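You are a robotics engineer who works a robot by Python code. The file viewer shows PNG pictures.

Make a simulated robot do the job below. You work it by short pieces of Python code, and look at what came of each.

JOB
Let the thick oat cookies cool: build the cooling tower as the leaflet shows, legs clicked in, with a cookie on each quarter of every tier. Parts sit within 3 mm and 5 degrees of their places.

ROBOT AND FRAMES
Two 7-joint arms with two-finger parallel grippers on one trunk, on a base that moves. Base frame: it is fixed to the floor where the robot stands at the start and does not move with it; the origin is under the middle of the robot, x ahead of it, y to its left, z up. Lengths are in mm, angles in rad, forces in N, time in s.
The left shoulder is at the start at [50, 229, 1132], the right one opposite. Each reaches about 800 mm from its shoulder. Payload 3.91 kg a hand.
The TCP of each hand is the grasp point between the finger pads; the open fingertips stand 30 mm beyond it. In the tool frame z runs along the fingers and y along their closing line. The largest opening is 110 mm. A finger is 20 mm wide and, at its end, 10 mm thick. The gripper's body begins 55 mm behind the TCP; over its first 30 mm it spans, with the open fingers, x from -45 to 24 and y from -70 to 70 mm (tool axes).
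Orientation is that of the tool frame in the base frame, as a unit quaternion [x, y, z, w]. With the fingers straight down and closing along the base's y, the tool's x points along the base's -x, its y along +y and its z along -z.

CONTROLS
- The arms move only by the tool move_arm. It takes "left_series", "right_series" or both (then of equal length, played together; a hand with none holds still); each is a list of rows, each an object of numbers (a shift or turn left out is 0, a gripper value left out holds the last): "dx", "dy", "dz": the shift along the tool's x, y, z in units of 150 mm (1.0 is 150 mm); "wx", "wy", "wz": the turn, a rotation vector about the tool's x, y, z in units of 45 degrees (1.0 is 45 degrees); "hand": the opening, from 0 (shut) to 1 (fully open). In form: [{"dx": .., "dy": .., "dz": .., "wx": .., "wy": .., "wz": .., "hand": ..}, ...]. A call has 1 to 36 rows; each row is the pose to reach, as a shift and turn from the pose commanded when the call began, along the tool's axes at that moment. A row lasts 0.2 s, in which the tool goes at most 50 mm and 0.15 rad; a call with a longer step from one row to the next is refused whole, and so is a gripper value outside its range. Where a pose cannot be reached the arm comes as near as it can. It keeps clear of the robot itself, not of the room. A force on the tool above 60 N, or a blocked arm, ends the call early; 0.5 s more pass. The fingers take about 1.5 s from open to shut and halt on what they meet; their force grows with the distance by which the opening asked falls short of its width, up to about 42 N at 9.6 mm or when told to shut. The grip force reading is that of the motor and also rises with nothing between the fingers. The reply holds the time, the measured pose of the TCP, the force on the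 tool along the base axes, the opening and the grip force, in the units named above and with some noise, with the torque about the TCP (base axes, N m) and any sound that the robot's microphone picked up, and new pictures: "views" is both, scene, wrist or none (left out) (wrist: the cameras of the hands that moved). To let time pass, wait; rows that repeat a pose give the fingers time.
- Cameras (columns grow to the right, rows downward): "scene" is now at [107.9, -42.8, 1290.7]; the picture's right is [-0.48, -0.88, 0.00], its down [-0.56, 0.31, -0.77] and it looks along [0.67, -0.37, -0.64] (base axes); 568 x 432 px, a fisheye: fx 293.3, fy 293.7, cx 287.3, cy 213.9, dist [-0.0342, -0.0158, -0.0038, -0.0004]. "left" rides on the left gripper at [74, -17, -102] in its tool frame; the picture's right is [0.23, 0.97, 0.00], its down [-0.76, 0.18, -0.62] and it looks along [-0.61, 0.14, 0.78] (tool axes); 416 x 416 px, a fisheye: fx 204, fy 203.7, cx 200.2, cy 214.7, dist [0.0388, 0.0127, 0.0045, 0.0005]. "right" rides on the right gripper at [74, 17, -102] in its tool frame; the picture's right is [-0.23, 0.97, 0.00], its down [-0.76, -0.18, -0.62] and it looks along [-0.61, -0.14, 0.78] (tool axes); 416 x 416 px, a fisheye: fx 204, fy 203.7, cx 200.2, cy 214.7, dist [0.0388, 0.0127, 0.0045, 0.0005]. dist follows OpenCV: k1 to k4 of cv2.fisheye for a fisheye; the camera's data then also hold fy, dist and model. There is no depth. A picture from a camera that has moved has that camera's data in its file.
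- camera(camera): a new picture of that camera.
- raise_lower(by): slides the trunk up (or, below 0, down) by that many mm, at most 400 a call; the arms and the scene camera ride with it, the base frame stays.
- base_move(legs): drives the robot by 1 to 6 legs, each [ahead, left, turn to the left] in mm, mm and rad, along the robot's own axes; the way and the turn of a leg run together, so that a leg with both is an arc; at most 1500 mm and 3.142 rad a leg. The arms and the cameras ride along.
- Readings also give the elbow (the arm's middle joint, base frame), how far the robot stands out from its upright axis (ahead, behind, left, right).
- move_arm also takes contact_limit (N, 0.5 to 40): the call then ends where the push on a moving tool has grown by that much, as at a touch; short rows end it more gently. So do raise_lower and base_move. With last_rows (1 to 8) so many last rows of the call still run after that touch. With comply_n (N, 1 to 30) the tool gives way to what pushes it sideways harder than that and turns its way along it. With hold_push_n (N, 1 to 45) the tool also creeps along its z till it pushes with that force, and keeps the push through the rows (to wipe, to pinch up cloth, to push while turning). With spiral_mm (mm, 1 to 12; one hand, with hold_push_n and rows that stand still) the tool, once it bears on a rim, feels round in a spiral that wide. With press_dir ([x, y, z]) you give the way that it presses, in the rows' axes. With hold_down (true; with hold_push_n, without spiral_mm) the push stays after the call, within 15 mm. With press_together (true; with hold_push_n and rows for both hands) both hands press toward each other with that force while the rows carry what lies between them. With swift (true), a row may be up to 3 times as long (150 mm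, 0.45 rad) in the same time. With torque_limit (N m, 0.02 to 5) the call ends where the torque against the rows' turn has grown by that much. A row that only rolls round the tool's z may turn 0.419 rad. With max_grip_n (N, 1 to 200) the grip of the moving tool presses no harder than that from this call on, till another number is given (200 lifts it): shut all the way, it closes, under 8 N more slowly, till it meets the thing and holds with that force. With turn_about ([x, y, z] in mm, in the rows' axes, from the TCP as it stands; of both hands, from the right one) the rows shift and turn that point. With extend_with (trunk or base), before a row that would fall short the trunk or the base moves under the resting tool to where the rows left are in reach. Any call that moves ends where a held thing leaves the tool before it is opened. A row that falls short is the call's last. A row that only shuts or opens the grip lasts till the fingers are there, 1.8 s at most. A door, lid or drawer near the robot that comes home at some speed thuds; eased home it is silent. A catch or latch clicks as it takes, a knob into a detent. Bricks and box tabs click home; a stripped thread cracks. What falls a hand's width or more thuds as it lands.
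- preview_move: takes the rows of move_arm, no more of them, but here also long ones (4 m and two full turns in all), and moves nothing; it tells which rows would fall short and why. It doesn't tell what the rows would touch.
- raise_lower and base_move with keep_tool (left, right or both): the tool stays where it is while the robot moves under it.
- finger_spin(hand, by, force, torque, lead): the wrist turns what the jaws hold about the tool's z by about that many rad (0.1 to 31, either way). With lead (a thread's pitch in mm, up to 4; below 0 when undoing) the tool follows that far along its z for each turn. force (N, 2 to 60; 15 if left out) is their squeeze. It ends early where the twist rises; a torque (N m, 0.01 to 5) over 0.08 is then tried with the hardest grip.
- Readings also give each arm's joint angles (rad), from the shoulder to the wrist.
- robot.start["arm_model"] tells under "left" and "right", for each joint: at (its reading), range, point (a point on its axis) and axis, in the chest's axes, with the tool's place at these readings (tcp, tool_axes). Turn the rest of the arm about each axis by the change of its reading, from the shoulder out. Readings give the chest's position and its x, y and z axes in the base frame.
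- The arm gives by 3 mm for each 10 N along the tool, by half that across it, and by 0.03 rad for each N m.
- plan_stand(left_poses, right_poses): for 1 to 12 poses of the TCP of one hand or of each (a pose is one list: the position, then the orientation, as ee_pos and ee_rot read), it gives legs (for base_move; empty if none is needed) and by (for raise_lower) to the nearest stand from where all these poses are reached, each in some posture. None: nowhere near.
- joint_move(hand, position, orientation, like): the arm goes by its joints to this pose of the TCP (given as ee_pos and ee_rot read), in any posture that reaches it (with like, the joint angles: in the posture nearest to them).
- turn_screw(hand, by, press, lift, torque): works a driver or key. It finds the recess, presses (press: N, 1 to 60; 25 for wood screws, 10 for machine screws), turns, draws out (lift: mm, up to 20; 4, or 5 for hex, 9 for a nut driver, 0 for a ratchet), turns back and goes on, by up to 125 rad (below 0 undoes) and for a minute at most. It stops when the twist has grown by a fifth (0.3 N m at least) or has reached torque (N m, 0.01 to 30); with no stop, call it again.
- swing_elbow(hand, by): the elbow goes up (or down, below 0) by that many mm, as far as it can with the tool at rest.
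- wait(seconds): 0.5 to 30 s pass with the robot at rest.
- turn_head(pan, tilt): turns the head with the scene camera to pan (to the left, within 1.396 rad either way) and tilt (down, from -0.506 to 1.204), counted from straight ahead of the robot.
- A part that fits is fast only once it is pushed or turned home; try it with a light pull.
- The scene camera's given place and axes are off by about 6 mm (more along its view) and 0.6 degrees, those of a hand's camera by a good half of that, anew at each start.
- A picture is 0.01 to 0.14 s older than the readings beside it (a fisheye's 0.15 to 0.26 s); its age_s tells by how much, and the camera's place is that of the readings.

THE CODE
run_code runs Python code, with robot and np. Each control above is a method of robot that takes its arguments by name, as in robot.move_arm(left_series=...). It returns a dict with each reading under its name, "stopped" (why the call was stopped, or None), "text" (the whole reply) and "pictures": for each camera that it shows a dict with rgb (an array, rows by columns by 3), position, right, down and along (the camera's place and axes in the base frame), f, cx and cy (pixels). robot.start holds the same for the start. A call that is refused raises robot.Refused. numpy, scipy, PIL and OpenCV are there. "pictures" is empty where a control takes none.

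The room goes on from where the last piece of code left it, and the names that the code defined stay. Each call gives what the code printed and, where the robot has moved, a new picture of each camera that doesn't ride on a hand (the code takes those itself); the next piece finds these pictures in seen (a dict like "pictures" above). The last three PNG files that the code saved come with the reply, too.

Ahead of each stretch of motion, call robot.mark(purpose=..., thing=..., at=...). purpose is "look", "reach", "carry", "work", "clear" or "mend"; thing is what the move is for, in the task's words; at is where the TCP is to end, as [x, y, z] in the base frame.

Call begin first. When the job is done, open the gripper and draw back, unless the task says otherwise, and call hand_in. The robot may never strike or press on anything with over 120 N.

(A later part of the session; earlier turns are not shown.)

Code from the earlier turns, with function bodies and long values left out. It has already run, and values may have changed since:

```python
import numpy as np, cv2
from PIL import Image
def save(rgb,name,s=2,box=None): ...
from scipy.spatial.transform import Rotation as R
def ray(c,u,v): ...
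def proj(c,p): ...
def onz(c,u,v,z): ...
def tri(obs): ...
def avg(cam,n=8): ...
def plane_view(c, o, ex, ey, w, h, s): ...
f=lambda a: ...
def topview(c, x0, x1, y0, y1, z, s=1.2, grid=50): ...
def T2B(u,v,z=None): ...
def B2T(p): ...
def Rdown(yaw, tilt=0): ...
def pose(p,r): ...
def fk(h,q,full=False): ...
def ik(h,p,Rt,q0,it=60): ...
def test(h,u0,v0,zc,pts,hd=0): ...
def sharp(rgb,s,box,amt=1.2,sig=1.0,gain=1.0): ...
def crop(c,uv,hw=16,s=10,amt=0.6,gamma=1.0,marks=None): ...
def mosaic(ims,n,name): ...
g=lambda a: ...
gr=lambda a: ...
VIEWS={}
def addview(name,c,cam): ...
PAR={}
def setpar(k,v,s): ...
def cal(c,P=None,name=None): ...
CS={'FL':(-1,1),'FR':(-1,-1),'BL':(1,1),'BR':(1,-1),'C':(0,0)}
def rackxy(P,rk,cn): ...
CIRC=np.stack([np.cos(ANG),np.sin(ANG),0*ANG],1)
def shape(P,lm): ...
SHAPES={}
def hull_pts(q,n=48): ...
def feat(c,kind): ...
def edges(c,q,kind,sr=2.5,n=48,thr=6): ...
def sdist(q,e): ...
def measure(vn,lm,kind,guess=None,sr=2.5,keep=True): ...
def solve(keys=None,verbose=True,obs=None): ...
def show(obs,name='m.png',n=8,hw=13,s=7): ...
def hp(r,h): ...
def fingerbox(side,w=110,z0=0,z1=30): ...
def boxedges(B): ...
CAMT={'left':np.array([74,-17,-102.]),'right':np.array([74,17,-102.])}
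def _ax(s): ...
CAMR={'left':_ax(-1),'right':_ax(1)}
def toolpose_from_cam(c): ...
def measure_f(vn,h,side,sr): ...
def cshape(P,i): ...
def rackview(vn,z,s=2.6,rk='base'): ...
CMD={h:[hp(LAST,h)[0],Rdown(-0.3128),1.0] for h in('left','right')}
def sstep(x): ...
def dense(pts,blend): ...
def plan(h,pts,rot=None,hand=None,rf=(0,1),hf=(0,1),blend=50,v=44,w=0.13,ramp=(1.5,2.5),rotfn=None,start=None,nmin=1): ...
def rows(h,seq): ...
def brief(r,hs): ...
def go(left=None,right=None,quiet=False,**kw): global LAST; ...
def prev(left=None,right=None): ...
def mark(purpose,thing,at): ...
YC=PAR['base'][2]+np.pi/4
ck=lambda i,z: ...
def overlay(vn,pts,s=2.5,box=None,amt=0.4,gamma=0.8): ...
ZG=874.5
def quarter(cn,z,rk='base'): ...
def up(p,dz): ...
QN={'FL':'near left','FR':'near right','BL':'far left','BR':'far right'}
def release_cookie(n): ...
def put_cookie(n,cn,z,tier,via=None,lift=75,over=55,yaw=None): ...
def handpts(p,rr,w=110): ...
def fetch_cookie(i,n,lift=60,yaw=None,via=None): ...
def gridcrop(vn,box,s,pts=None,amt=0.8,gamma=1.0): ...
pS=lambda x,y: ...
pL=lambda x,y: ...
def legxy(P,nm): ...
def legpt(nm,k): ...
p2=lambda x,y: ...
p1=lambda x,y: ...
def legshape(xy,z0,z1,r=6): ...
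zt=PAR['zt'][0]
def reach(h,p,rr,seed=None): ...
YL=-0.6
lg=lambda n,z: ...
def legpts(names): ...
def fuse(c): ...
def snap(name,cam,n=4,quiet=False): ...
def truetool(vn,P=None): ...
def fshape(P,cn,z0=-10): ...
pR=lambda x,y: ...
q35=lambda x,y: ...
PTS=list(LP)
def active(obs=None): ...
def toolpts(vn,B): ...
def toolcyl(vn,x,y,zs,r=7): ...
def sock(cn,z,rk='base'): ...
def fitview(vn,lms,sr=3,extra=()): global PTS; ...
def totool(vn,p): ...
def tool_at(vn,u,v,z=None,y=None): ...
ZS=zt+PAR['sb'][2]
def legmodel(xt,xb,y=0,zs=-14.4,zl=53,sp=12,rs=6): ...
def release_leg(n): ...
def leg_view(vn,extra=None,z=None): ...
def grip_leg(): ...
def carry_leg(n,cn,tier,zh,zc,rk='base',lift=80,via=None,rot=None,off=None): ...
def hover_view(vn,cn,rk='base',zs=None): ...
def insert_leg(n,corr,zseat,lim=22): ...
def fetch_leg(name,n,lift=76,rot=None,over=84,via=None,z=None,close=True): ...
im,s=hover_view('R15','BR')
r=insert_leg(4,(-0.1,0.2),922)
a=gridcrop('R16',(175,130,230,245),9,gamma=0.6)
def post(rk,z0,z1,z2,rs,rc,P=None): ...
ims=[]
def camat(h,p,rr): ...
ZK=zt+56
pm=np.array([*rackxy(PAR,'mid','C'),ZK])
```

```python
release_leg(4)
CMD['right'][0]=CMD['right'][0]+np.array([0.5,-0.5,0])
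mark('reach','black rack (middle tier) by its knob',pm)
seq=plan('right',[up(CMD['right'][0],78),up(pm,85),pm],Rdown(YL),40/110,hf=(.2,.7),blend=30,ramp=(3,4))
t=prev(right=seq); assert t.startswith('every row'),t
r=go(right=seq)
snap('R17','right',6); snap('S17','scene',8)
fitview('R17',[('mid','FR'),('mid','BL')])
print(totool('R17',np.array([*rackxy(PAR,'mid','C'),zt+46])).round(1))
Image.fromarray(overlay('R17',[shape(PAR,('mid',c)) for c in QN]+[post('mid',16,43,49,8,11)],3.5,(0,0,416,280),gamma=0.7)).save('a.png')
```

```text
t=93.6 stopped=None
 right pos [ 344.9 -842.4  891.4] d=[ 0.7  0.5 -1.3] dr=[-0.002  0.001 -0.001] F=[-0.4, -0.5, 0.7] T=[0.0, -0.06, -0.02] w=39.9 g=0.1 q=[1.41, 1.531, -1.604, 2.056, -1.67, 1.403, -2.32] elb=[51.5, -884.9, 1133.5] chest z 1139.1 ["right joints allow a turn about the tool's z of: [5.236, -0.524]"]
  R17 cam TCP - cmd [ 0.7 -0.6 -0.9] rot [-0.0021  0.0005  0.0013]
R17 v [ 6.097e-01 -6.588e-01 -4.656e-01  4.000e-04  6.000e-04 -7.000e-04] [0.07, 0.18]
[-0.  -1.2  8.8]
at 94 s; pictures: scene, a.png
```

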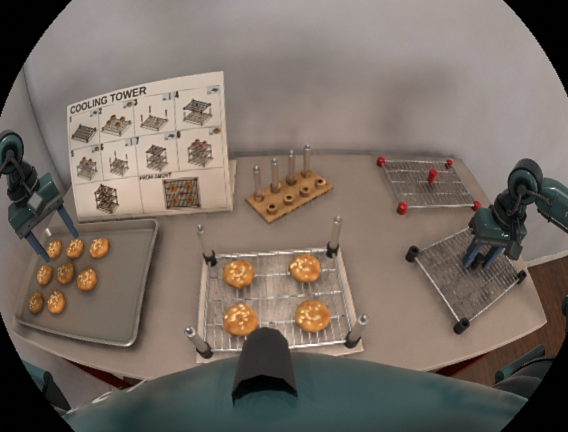

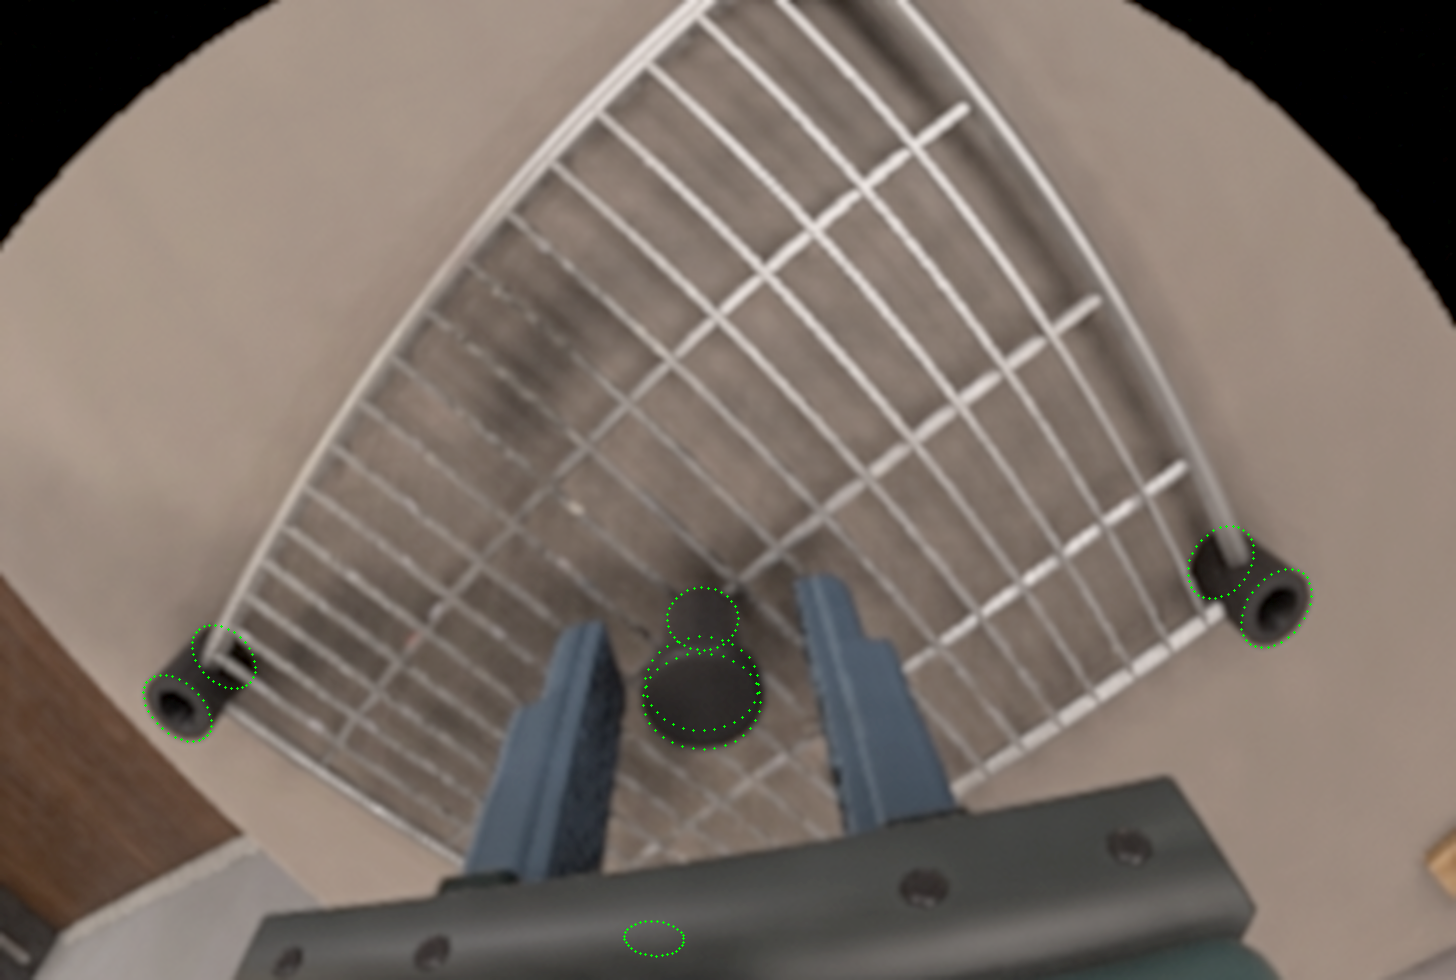

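```python
fitview('S17',[('base',c) for c in QN]+[('red','FL'),('red','BL'),('mid','BL'),('mid','FL')],sr=2)
ZSH=ZS+66.0
def tower_legs(z0,rk='base'): return [np.vstack([CIRC[::2]*7+sock(c,z0+66,rk),CIRC[::4]*3+sock(c,z0+76,rk)]) for c in QN]
ims=[crop(VIEWS['S17'],proj(cal(VIEWS['S17'],name='S17'),sock(c,ZS+30)),24,9,0.5,0.75,proj(cal(VIEWS['S17'],name='S17'),np.vstack(tower_legs(ZS)+[shape(PAR,('base',c))]))) for c in QN]
mosaic(ims,4,'m.png')
r=go(right=[[CMD['right'][0],CMD['right'][1],0.0]])
assert 14<r['right_width']<24
snap('R18','right',4)
pb=np.array([*rackxy(PAR,'base','C'),1011]); Y1=YL+PAR['base'][2]-PAR['mid'][2]
mark('carry','black rack onto the four lower legs',up(pb,-19))
seq=plan('right',[up(CMD['right'][0],140),up(pb,22),pb],Rdown(Y1),rf=(.15,.8),blend=50,v=36,ramp=(4,5))
t=prev(right=seq); assert t.startswith('every row'),t
r=go(right=seq)
snap('R19','right',6); snap('S18','scene',8)
Image.fromarray(overlay('R19',tower_legs(ZS),3.5,(0,0,416,280),gamma=0.7)).save('a.png')
Image.fromarray(overlay('S18',tower_legs(ZS),5,(150,170,420,380),gamma=0.8)).save('b.png')
```

```text
S17 v [-8.810e-02  1.990e-01  1.691e-01  1.000e-04  1.000e-04  0.000e+00] [0.18, 0.1, 0.26, 0.24, 0.17, 0.15, 0.11, 0.1]
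t=94.4 stopped=None
 right pos [ 344.7 -842.4  891.4] d=[ 0.5  0.5 -1.3] dr=[-0.002  0.001  0.001] F=[-0.3, 0.3, 0.2] T=[-0.01, 0.0, 0.03] w=22.7 g=41.5 q=[1.41, 1.531, -1.604, 2.058, -1.67, 1.403, -2.32] elb=[51.5, -884.9, 1133.5] chest z 1139.1 ["right joints allow a turn about the tool's z of: [5.236, -0.524]"]
  R18 cam TCP - cmd [ 0.5 -0.6 -0.9] rot [-0.0023  0.0005  0.0015]
t=98.8 stopped=None
 right pos [ 460.2 -458.1 1009.1] d=[-1.5 -0.2 -1.9] dr=[ 0.004 -0.002  0.005] F=[0.0, 0.0, -0.8] T=[0.0, -0.01, -0.01] w=22.7 g=41.9 q=[1.731, 0.305, -1.525, 1.963, -1.393, 1.595, -0.925] elb=[374.3, -746.6, 1189.0] chest z 1137.2 ["right joints allow a turn about the tool's z of: [4.712, -2.094]"]
  R19 cam TCP - cmd [-0.1  1.  -2.5] rot [0.0046 0.0004 0.0063]
at 99 s; pictures: scene, m.png, a.png, b.png
```

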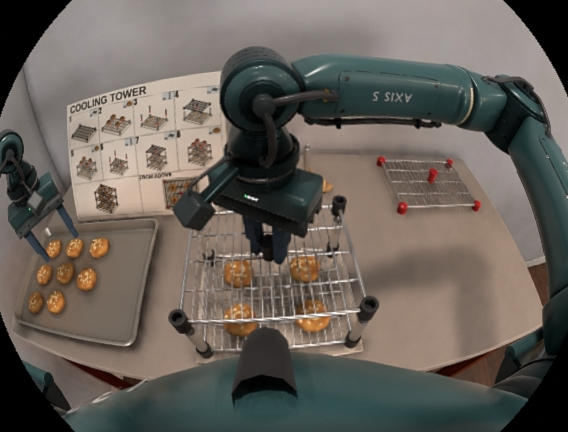

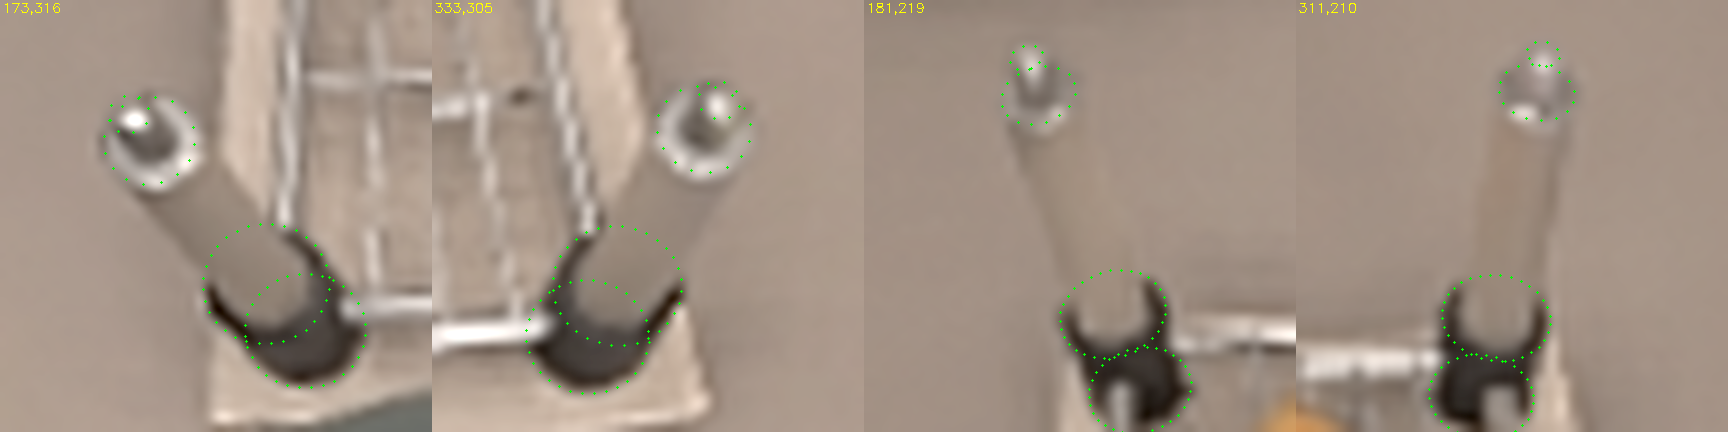

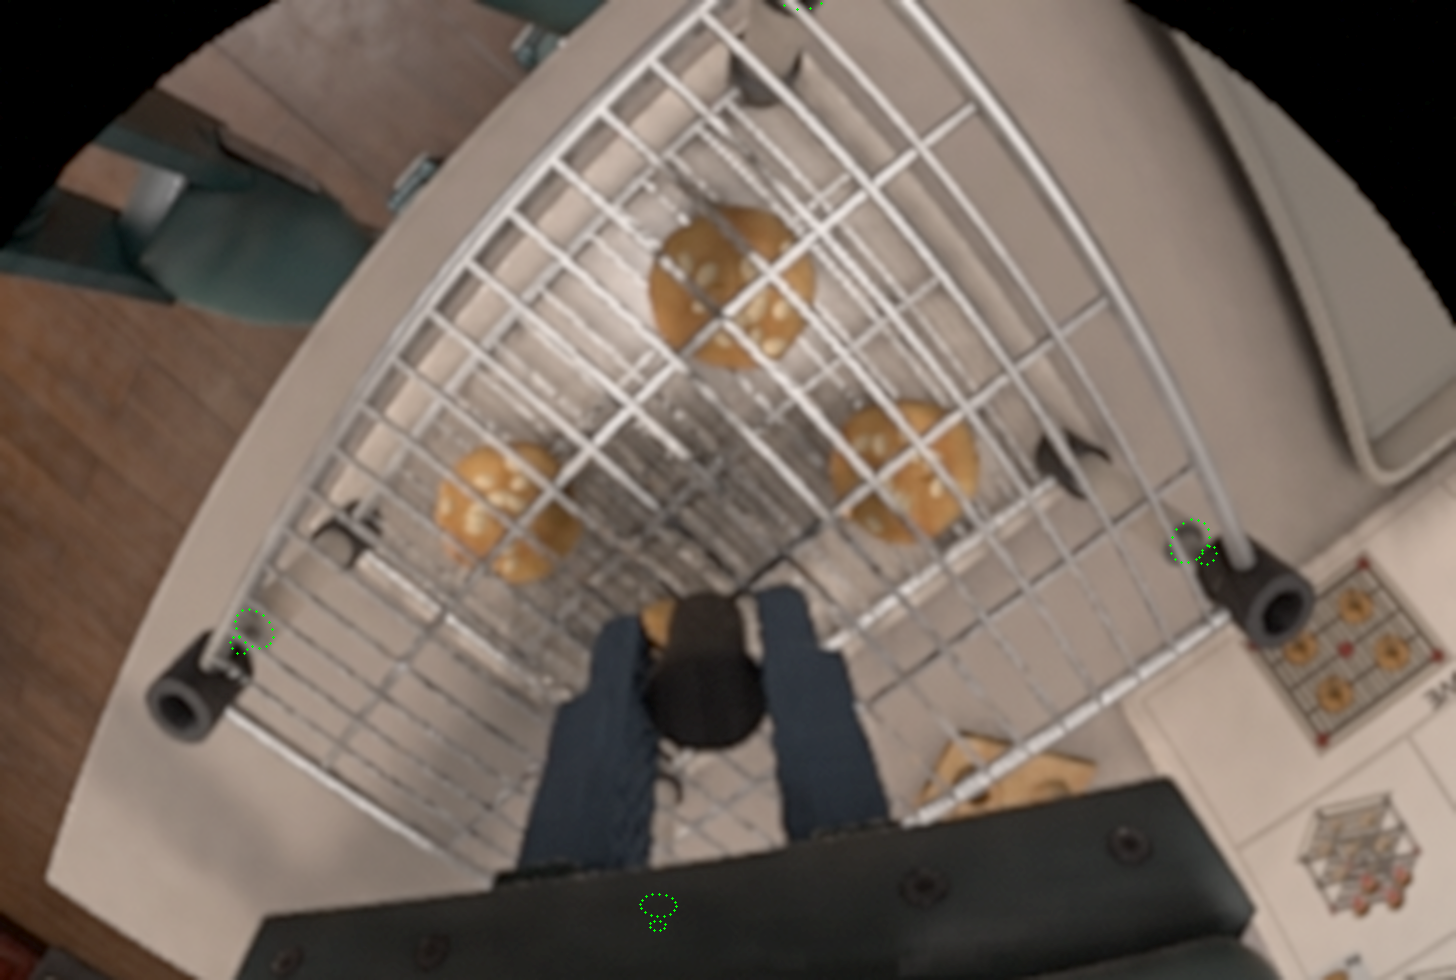

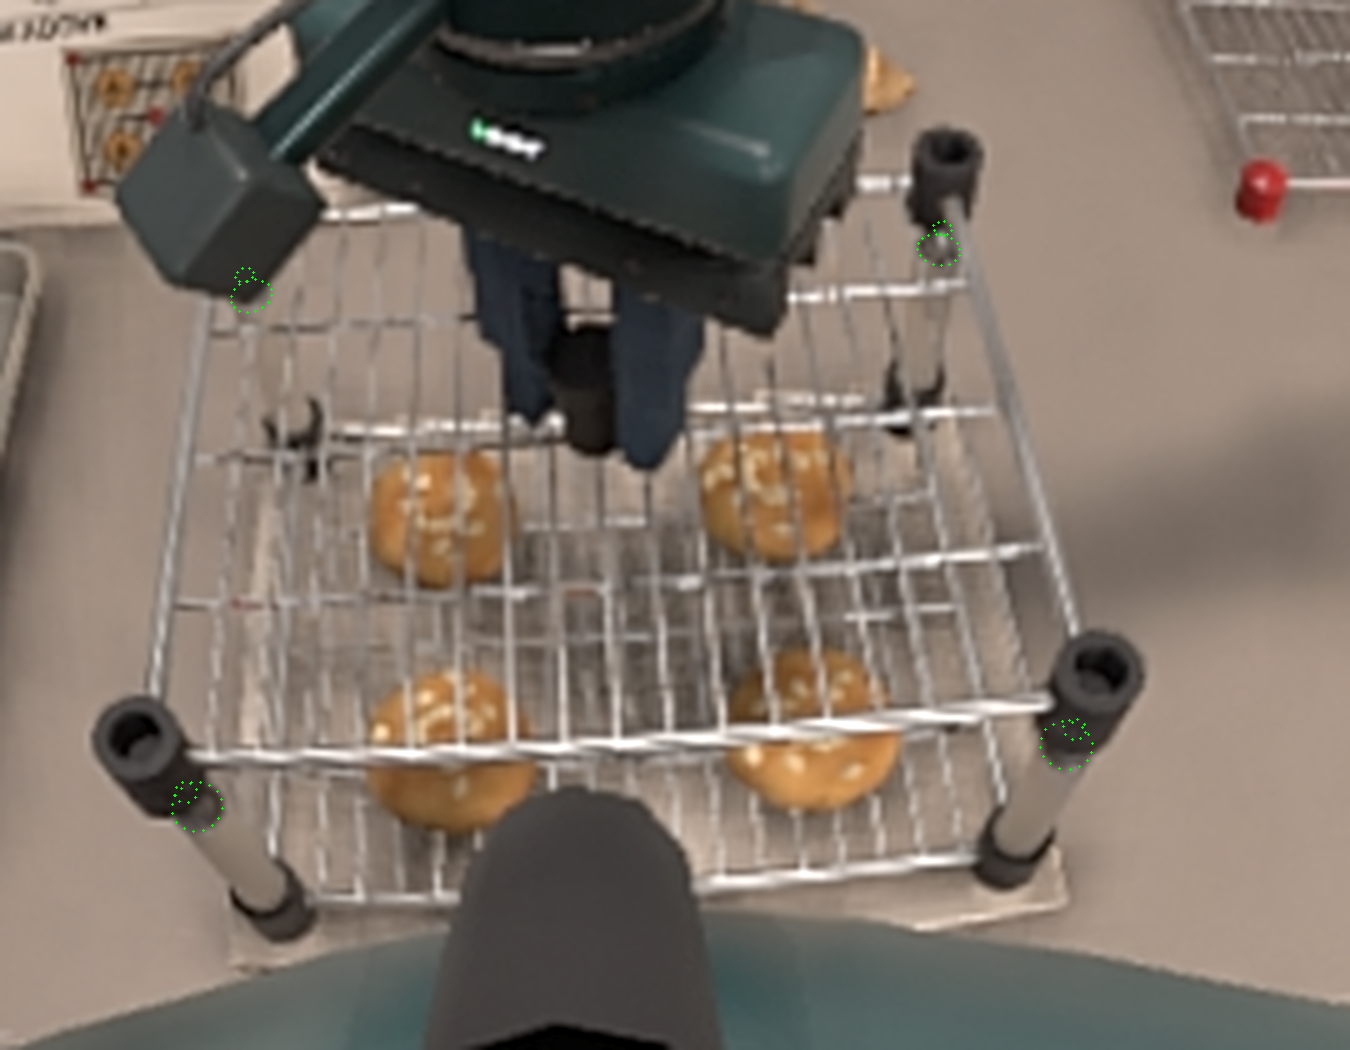

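```python
def heldshape(P,a):
    key,cn=a; x,y,z,t,rx,ry=P[key]; r_,z0,z1=P['sr' if key.startswith('hr') else 'sm']; aa,bb=P['ab']; sx,sy=CS[cn]
    B=np.vstack([CIRC*r_+[sx*bb,sy*aa,z0],CIRC*r_+[sx*bb,sy*aa,z1]])
    return (R.from_rotvec([rx,ry,0])*R.from_euler('z',t)).apply(B)+[x,y,z]
SHAPES['held']=heldshape
def fitheld(key,init,views,kind='dark',fixed={}):
    global PTS
    setpar(key,init,[4,4,2.5,.03,.012,.012]); keep=PTS; PTS=[]
    for it in range(2):
        ob=[]
        for vn,cns in views.items():
            for cn in cns:
                if measure(vn,('held',(key,cn)),kind,sr=3 if it==0 else 1.5) is not None: ob.append((vn,('held',(key,cn))))
        for vn,lms in fixed.items():
            for lm in lms:
                if measure(vn,lm,'red' if lm[0]=='red' else 'dark',sr=2) is not None: ob.append((vn,lm))
        rs=solve([key]+['v_'+v for v in views],verbose=False,obs=ob)
    PTS=keep; print(key,PAR[key].round(4),[round(float(np.median(np.abs(x))),2) for x in rs],{v:PAR['v_'+v][:3].round(1) for v in views})
    print(' base',PAR['base'].round(4),'offsets',{c:(heldshape(PAR,(key,c))[:32].mean(0)-[*rackxy(PAR,'base',c),0]).round(1).tolist() for c in QN})
    return ob
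ob=fitheld('hm1',[*rackxy(PAR,'base','C'),954.5,PAR['base'][2],0,0],{'S18':['FL','FR','BR'],'R19':['FR','BL']},fixed={'S18':[('base','FL'),('base','FR'),('red','FL'),('red','BL'),('red','FR')],'R19':[('base','FL'),('base','BL')]})
show(ob,hw=20,s=7,n=6)
```

```text
hm1 [ 4.620718e+02 -4.558318e+02  9.555199e+02 -3.127000e-01  5.800000e-03
 -1.300000e-03] [0.14, 0.13, 0.22, 0.13, 0.25, 0.19, 0.11, 0.11, 0.15, 0.11, 0.25, 0.28] {'S18': array([-0.2, -0. ,  0. ]), 'R19': array([ 1.6, -0.8, -0.7])}
 base [ 4.616903e+02 -4.579150e+02 -3.155000e-01] offsets {'FL': [0.0, 1.9, 956.2], 'FR': [0.6, 1.8, 954.9], 'BL': [0.2, 2.4, 956.1], 'BR': [0.8, 2.2, 954.8]}
at 99 s; pictures: m.png
```

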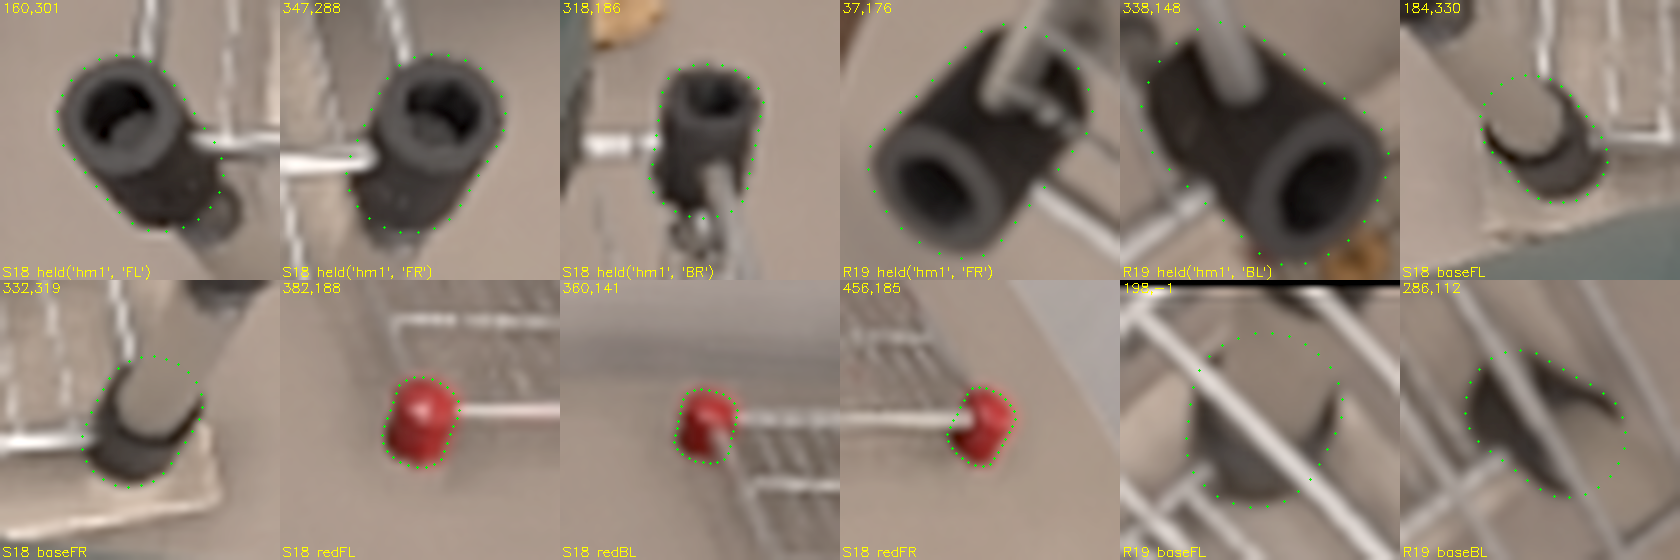

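```python
def seat_rack(name,d,drot,drop,lim=18):
    p0=CMD['right'][0].copy(); p=p0+[d[0],d[1],0]; rr=R.from_rotvec(drot)*CMD['right'][1]
    mark('work',name,up(p,-drop))
    seq=[[np.array([p[0],p[1],z]),rr,0.0] for z in np.arange(p0[2]-2,p0[2]-drop-11,-3.5)]
    r=go(right=seq,contact_limit=lim)
    if r['stopped']:
        c=robot.camera(camera='right')['pictures']['right']; c['cam']='right'
        CMD['right'][0]=np.array([p[0],p[1],0.5*(r['right_ee_pos'][2]+toolpose_from_cam(c)[0][2])])
    print(' z',CMD['right'][0][2].round(1)); return r
r=seat_rack('black rack down onto the legs',(-0.4,-1.8),[-0.005,0.001,-0.003],19)
snap('R20','right',6); snap('S19','scene',8)
ob=fitheld('hm2',[*rackxy(PAR,'base','C'),CMD['right'][0][2]-54.5,PAR['base'][2],0,0],{'S19':['FL','FR','BR'],'R20':['FR','BL']},fixed={'S19':[('base','FL'),('base','FR'),('red','FL'),('red','BL'),('red','FR')]})
show(ob,hw=20,s=7,n=5)
Image.fromarray(overlay('S19',None,5,(150,170,420,380),gamma=0.8)).save('b.png')
```

```text
t=101.2 stopped=stopped in row 8 (right hand): the force on the tool changed by as much as was asked; the commanded pose now lies on the row's line, as far along as the tool got
 right pos [ 460.8 -459.4  991.1] d=[-0.5  0.3  6.6] dr=[ 0.001  0.001 -0.001] F=[0.3, -1.1, 0.5] T=[0.04, 0.01, -0.01] w=22.7 g=42.0 q=[1.703, 0.305, -1.555, 1.97, -1.431, 1.578, -0.916] elb=[381.0, -745.9, 1178.6] chest z 1137.1 ["right joints allow a turn about the tool's z of: [4.712, -2.094]", "stopped in row 8 (right hand): the force on the tool changed by as much as was asked; the commanded pose now lies on the row's line, as far along as the tool got"]
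 z 991.6
  R20 cam TCP - cmd [0.6 0.4 0.5] rot [ 0.0028  0.0023 -0.0005]
hm2 [ 4.614721e+02 -4.581201e+02  9.370077e+02 -3.216000e-01 -9.000000e-04
  2.300000e-03] [0.1, 0.13, 0.14, 0.2, 0.13, 0.16, 0.12, 0.12, 0.16, 0.1] {'S19': array([-0. , -0.1, -0. ]), 'R20': array([ 0.5, -1.7,  0. ])}
 base [ 4.616903e+02 -4.579150e+02 -3.155000e-01] offsets {'FL': [0.6, 0.1, 937.0], 'FR': [-0.7, 0.5, 937.3], 'BL': [0.3, -0.9, 936.7], 'BR': [-1.0, -0.5, 937.0]}
at 101 s; pictures: scene, m.png, b.png
```

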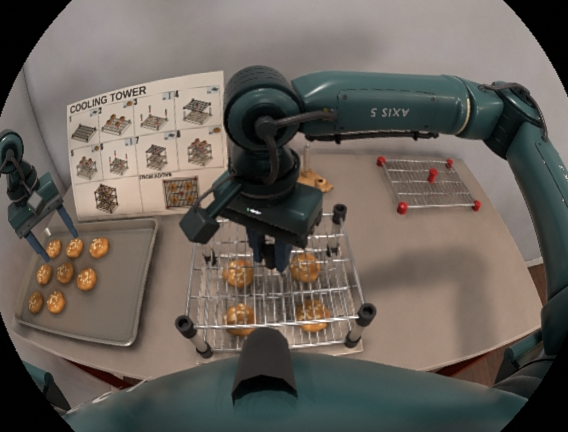

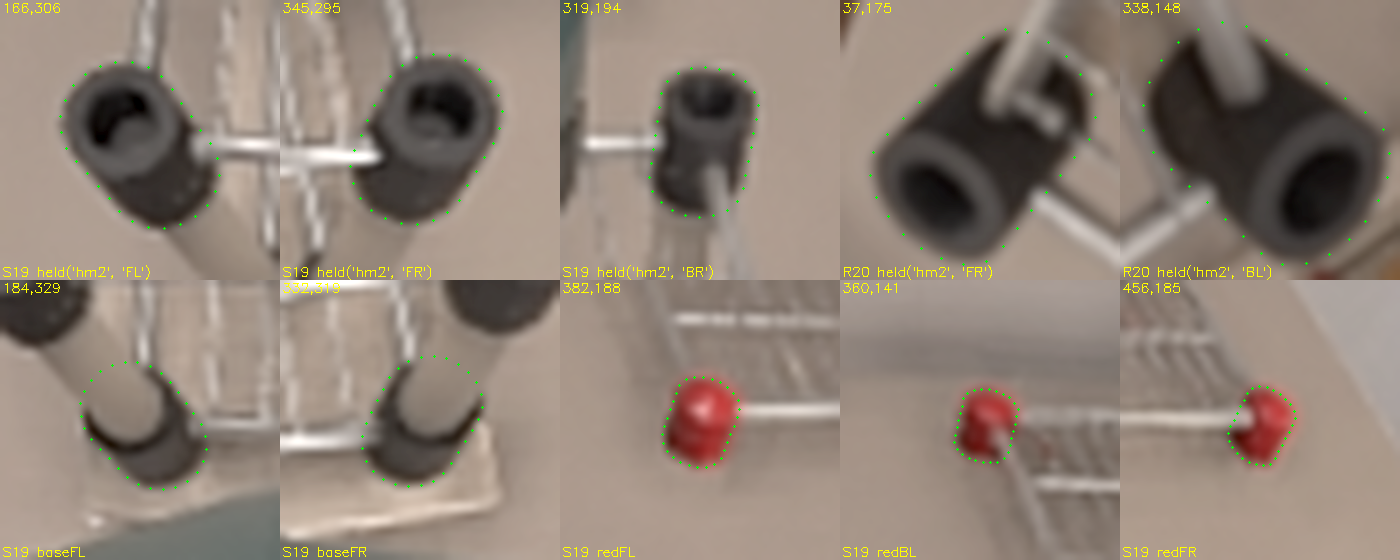

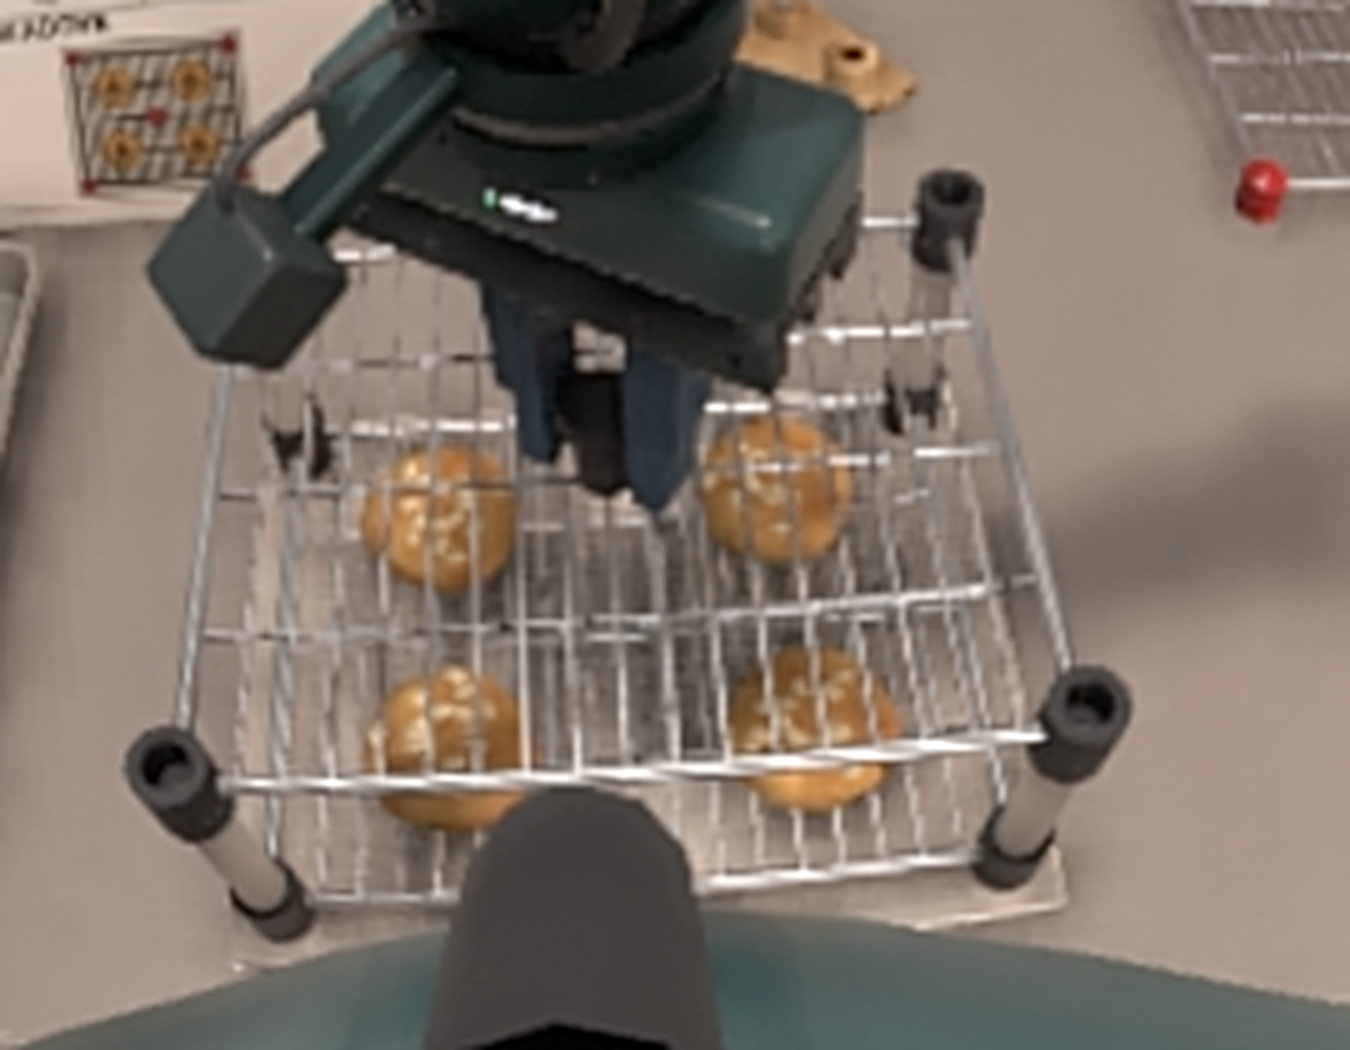

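```python
mark('clear','black rack',[590,-750,1040])
go(right=[[CMD['right'][0],CMD['right'][1],40/110]],quiet=True)
seq=plan('right',[up(CMD['right'][0],62),[590,-750,1040]],Rdown(YL),28/110,rf=(.2,.9),hf=(.3,.8),blend=28,ramp=(3,3))
t=prev(right=seq); assert t.startswith('every row'),t
r=go(right=seq)
snap('S20','scene',10)
ob=fitheld('hm3',PAR['hm2'],{'S20':['FL','FR','BR','BL']},fixed={'S20':[('base','FL'),('base','FR'),('red','FL'),('red','BL'),('red','FR')]})
lp=[v['read']['left_ee_pos'] for k,v in VIEWS.items() if 'read' in v and v['read']['time']>60]
print('left',np.mean(lp,0),np.std(lp,0),CMD['left'][0])
Image.fromarray(overlay('S20',[CIRC*26+ck(i,850) for i in(2,3,5,6,7,9,10,11)],4,(0,150,400,380),gamma=0.8)).save('b.png')
```

```text
t=104.7 stopped=None
 right pos [ 589.6 -750.6 1038.8] d=[-0.4 -0.6 -1.2] dr=[0.001 0.002 0.003] F=[0.0, -0.8, 0.3] T=[0.01, 0.02, 0.02] w=28.6 g=0.1 q=[1.705, 0.661, -1.497, 1.295, -1.508, 1.752, -2.211] elb=[305.0, -827.4, 1173.0] chest z 1140.4 ["right joints allow a turn about the tool's z of: [5.236, -0.698]"]
hm3 [ 4.614223e+02 -4.579521e+02  9.369427e+02 -3.190000e-01  2.400000e-03
  5.000000e-04] [0.09, 0.09, 0.26, 0.17, 0.14, 0.14, 0.1, 0.17, 0.11] {'S20': array([-0.,  0.,  0.])}
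 base [ 4.616903e+02 -4.579150e+02 -3.155000e-01] offsets {'FL': [0.2, 0.1, 937.3], 'FR': [-0.5, 0.4, 936.8], 'BL': [0.0, -0.5, 937.1], 'BR': [-0.7, -0.2, 936.6]}
left [ 627.61304348 -103.96086957  985.82608696] [0.07969697 0.06419488 0.06055821] [ 627.20225015 -103.89688736  985.        ]
at 105 s; pictures: scene, b.png
```

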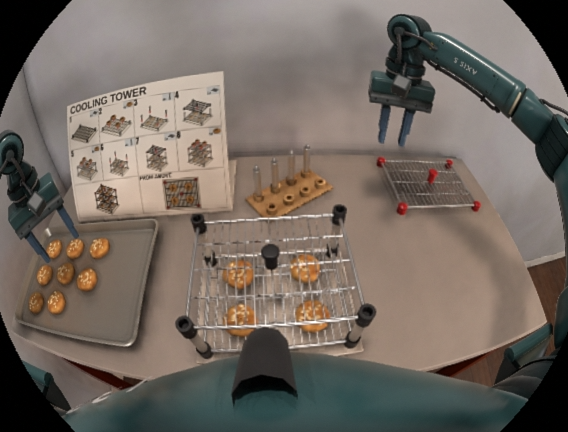

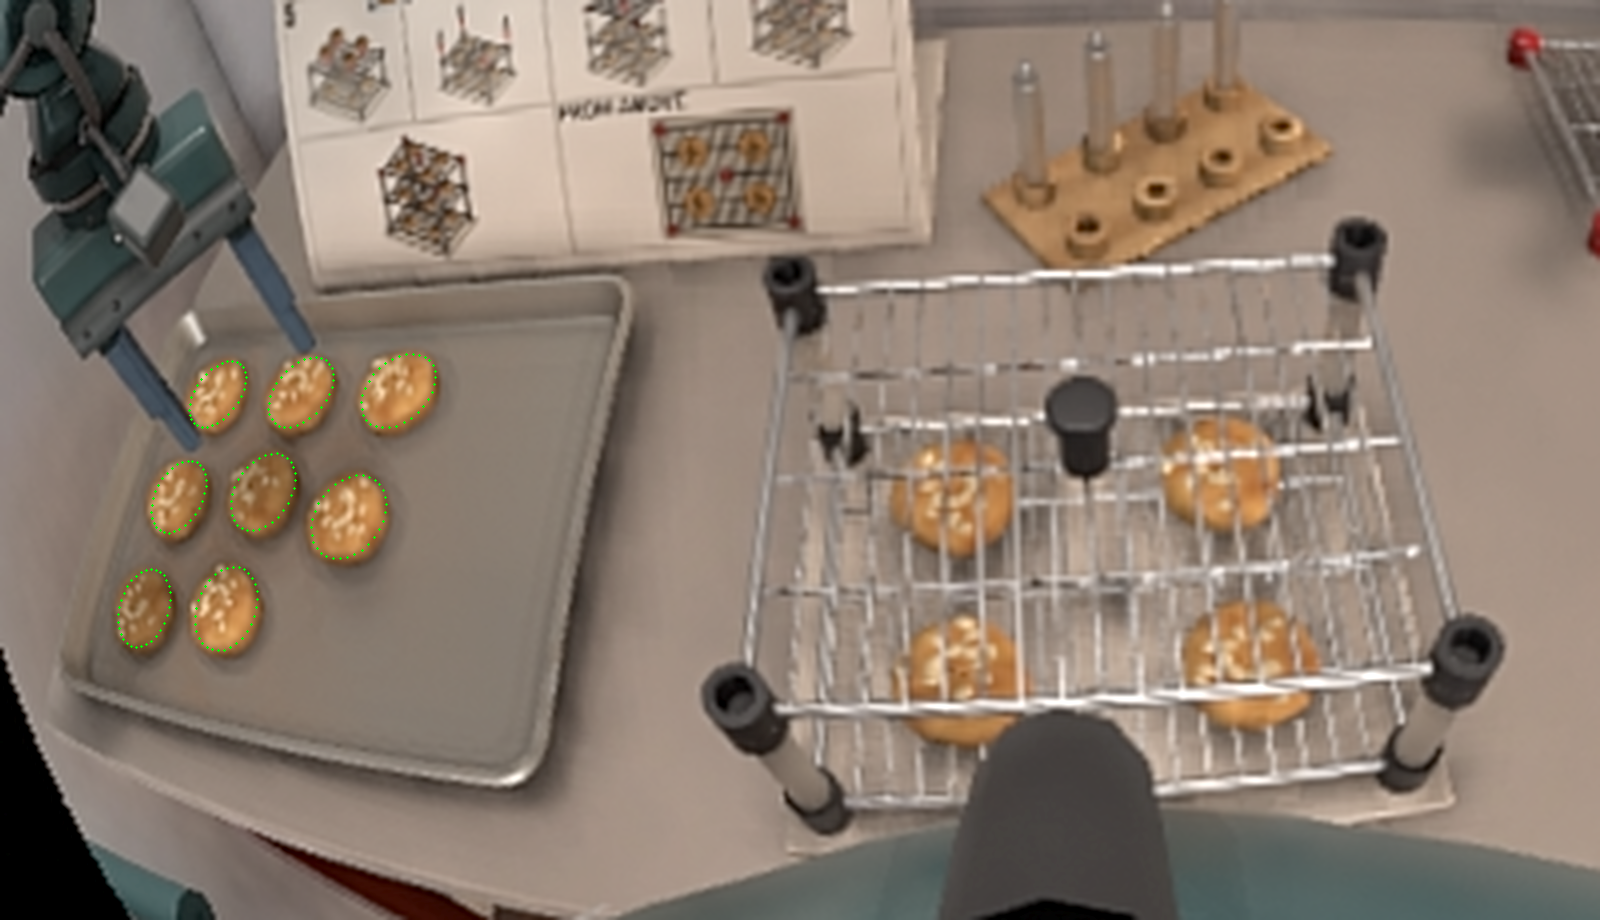

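```python
def torack(p):
    x,y,t=PAR['base']; d=np.array(p[:2])-[x,y]; return np.array([d[0]*np.cos(t)+d[1]*np.sin(t),-d[0]*np.sin(t)+d[1]*np.cos(t)])
def fromrack(u,v,z):
    x,y,t=PAR['base']; return np.array([x+u*np.cos(t)-v*np.sin(t),y+u*np.sin(t)+v*np.cos(t),z])
def edge_via(a,b,z,v=215):
    ra,rb=torack(a),torack(b); k=(v-rb[1])/(ra[1]-rb[1]); return fromrack(*(rb+k*(ra-rb)),z)
def clearance(seq,ztop):
    # lowest fingertip/cookie height over the tower's top while the hand is over its rim
    P=np.array([s[0] for s in seq]); t=np.linspace(0,len(P)-1,200); P=np.stack([np.interp(t,np.arange(len(P)),P[:,k]) for k in range(3)],1)
    rv=np.array([torack(p)[1] for p in P]); m=(rv<123+50)&(rv>75)
    return round(float((P[m,2]-35-ztop).min()),1) if m.any() else None
def carry_cookie(n,cn,z,tier,ztop,stop=0):
    q=quarter(cn,z); mark('carry',f'cookie {n} to the {QN[cn]} quarter of the {tier} tier',q)
    p0=CMD['left'][0]; zc=z+(58 if cn[1]=='R' else 45)
    seq=plan('left',[up(p0,55),edge_via(p0,q,zc),np.array([q[0],q[1],zc]),up(q,stop)],blend=[35,60,28],ramp=(2,5))
    t=prev(left=seq); assert t.startswith('every row'),t
    c=clearance(seq,ztop); print(' rim clearance',c,len(seq)); assert c>15
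    r=go(left=seq); assert not r['stopped'] and r['left_width']>44
    return r
def next_cookie(i,n,ztop,lift=55):
    tg=ck(i,ZG); mark('reach',f'cookie {n} on the tray',tg); p0=CMD['left'][0]
    seq=plan('left',[up(p0,lift),edge_via(tg,p0,p0[2]+lift),up(tg,70),tg],Rdown(YC),68/110,blend=[25,60,35],ramp=(2.5,4))
    c=clearance(seq,ztop); print(' rim clearance',c,len(seq)); assert c>15
    seq+=[[seq[-1][0],seq[-1][1],0.0]]
    t=prev(left=seq); assert t.startswith('every row'),t
    r=go(left=seq,max_grip_n=4); assert not r['stopped'] and 46<r['left_width']<58
mark('reach','cookie 5 on the tray',ck(5,ZG))
seq=plan('left',[ck(5,ZG)],ramp=(1.5,4)); seq+=[[seq[-1][0],seq[-1][1],0.0]]
r=go(left=seq,max_grip_n=4); assert 46<r['left_width']<58
carry_cookie(5,'BR',988.8,'middle',963,stop=6)
q=quarter('BR',988.8)
r=go(left=plan('left',[up(q,-6)],v=2.5,ramp=(0,0)),contact_limit=2)
snap('L10','left'); print(toolpose_from_cam(VIEWS['L10'])[0])
Image.fromarray(overlay('L10',[heldshape(PAR,('hm3',c)) for c in QN],3,(0,0,416,280))).save('a.png')
```

```text
t=107.6 stopped=None
 left pos [ 626.6 -102.8  875.4] d=[-0.6  1.1  0.9] dr=[-0.     0.002  0.004] F=[0.1, 0.2, -0.1] T=[-0.01, -0.01, 0.0] w=52.6 g=3.7 q=[1.573, 1.363, -1.815, 1.932, -1.656, 1.344, -1.778] elb=[429.1, 108.2, 1130.9] chest z 1140.4 ["left joints allow a turn about the tool's z of: [1.222, -4.712]"]
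 rim clearance 47.8 17
t=111.4 stopped=None
 left pos [ 488.6 -524.9  996.7] d=[2.4 0.  1.9] dr=[-0.     0.002  0.004] F=[-0.3, -0.6, 0.0] T=[0.0, -0.02, -0.03] w=52.6 g=3.8 q=[1.806, 0.098, -1.67, 1.639, -1.34, 1.48, -0.836] elb=[548.2, -235.1, 1205.8] chest z 1137.4 ["left joints allow a turn about the tool's z of: [2.094, -4.538]"]
t=113.0 stopped=stopped in row 5 (left hand): the force on the tool changed by as much as was asked; the commanded pose now lies on the row's line, as far along as the tool got
 left pos [ 487.2 -524.5  988.4] d=[1.  0.4 5.6] dr=[-0.     0.002  0.004] F=[-0.3, 0.0, 0.2] T=[-0.03, 0.0, 0.01] w=52.6 g=4.0 q=[1.792, 0.098, -1.681, 1.646, -1.354, 1.468, -0.831] elb=[548.0, -235.7, 1201.3] chest z 1137.3 ["left joints allow a turn about the tool's z of: [2.094, -4.538]", "stopped in row 5 (left hand): the force on the tool changed by as much as was asked; the commanded pose now lies on the row's line, as far along as the tool got"]
  L10 cam TCP - cmd [ 0.9 -0.3  0.4] rot [-0.0011  0.0027  0.0028]
[ 487.67203983 -524.63954982  988.59351391]
at 113 s; pictures: scene, a.png
```

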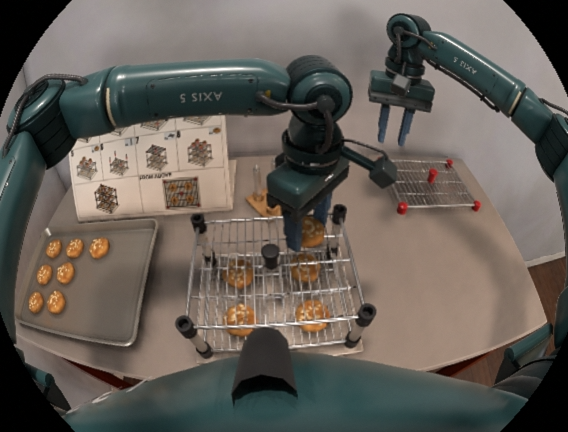

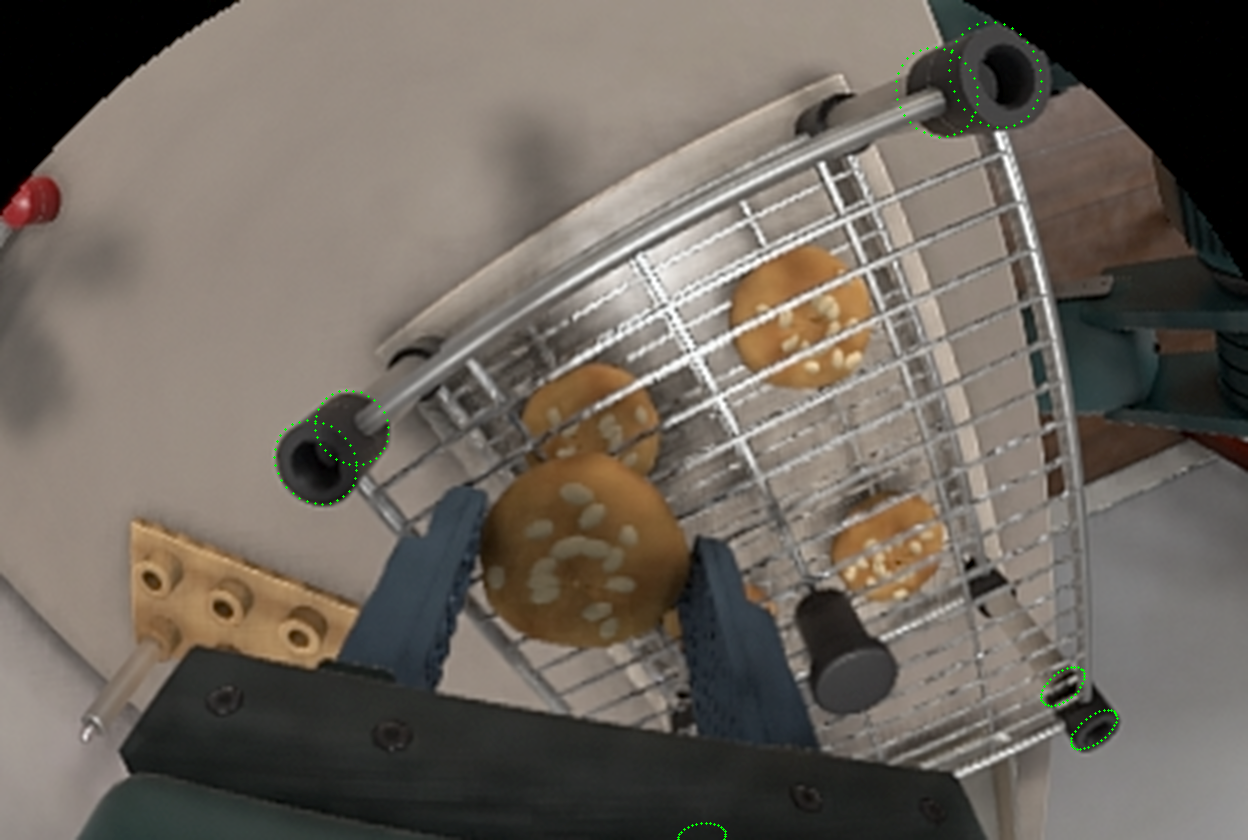

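```python
CMD['left'][0]=np.array([487.3,-524.7,988.5])
release_cookie(5)
for n,i,cn in[(6,9,'FR'),(7,6,'BL'),(8,2,'FL')]:
    next_cookie(i,n,963,lift=58 if n<8 else 48)
    r=carry_cookie(n,cn,988.8,'middle',963)
    snap(f'L{n+5}','left')
    assert abs(r['left_wrist_force'][2])<6
    if n<8: release_cookie(n)
Image.fromarray(np.hstack([overlay(v,[CIRC*26+quarter(c,964) for c in QN],1.4,(0,0,416,280)) for v in('L11','L12','L13')])).save('a.png')
```

```text
rim clearance 47.6 17
t=118.5 stopped=None
 left pos [ 702.5 -137.   874.3] d=[-2.1 -0.8 -0.2] dr=[0.    0.    0.004] F=[-0.2, -0.7, 2.4] T=[0.04, 0.06, 0.0] w=53.4 g=2.5 q=[1.566, 1.115, -1.791, 1.607, -1.581, 1.346, -1.862] elb=[485.6, 59.5, 1130.1] chest z 1135.4 ["left joints allow a turn about the tool's z of: [1.047, -4.712]"]
 rim clearance 47.5 18
t=122.4 stopped=None
 left pos [ 403.7 -497.3  987.1] d=[ 1.3  0.3 -1.7] dr=[ 0.    -0.002  0.002] F=[-0.8, -0.1, -0.3] T=[-0.02, 0.01, 0.03] w=52.9 g=3.5 q=[1.854, 0.082, -1.667, 1.929, -1.332, 1.408, -0.543] elb=[542.5, -234.1, 1221.6] chest z 1137.1 ["left joints allow a turn about the tool's z of: [2.443, -4.189]"]
  L11 cam TCP - cmd [ 0.1 -0.1 -0.5] rot [-0.0022  0.0007  0.0037]
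 rim clearance 48.4 19
t=129.4 stopped=None
 left pos [662.6 -38.  874.7] d=[-0.5 -0.8  0.2] dr=[ 0.    -0.002  0.002] F=[1.0, -0.2, 0.5] T=[-0.04, -0.02, 0.02] w=52.2 g=4.8 q=[1.48, 1.415, -1.707, 1.728, -1.621, 1.347, -2.037] elb=[413.9, 120.0, 1131.7] chest z 1139.6 ["left joints allow a turn about the tool's z of: [0.873, -4.887]"]
 rim clearance 32.2 16
t=133.0 stopped=None
 left pos [ 520.  -419.6  988.2] d=[-1.  -1.3 -0.6] dr=[ 0.    -0.002  0.002] F=[0.2, 0.1, -0.8] T=[0.01, 0.01, -0.02] w=52.3 g=5.3 q=[1.686, 0.459, -1.576, 1.93, -1.461, 1.576, -0.885] elb=[565.2, -120.1, 1173.5] chest z 1141.6 ["left joints allow a turn about the tool's z of: [2.094, -4.538]"]
  L12 cam TCP - cmd [ 0.8 -1.8 -1. ] rot [-0.0044 -0.0004  0.0026]
 rim clearance 32.6 16
t=139.1 stopped=None
 left pos [589.7 -12.4 874.1] d=[-1.5 -0.3 -0.4] dr=[ 0.    -0.002  0.002] F=[-1.2, 0.6, -0.6] T=[0.0, -0.02, -0.01] w=52.2 g=4.8 q=[1.379, 1.651, -1.646, 1.983, -1.665, 1.319, -2.014] elb=[349.2, 149.5, 1138.1] chest z 1140.7 ["left joints allow a turn about the tool's z of: [0.873, -4.887]"]
 rim clearance 31.6 16
t=142.7 stopped=None
 left pos [ 439.2 -391.7  987.9] d=[ 2.  -0.8 -0.9] dr=[ 0.    -0.002  0.002] F=[0.1, -0.4, -0.2] T=[-0.01, 0.0, -0.03] w=52.2 g=5.3 q=[1.625, 0.469, -1.496, 2.227, -1.473, 1.621, -0.597] elb=[567.3, -118.5, 1161.7] chest z 1144.7 ["left joints allow a turn about the tool's z of: [2.269, -3.665]"]
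  L13 cam TCP - cmd [ 1.6 -0.3 -0.7] rot [-0.0013 -0.0019  0.004 ]
at 143 s; pictures: scene, a.png
```

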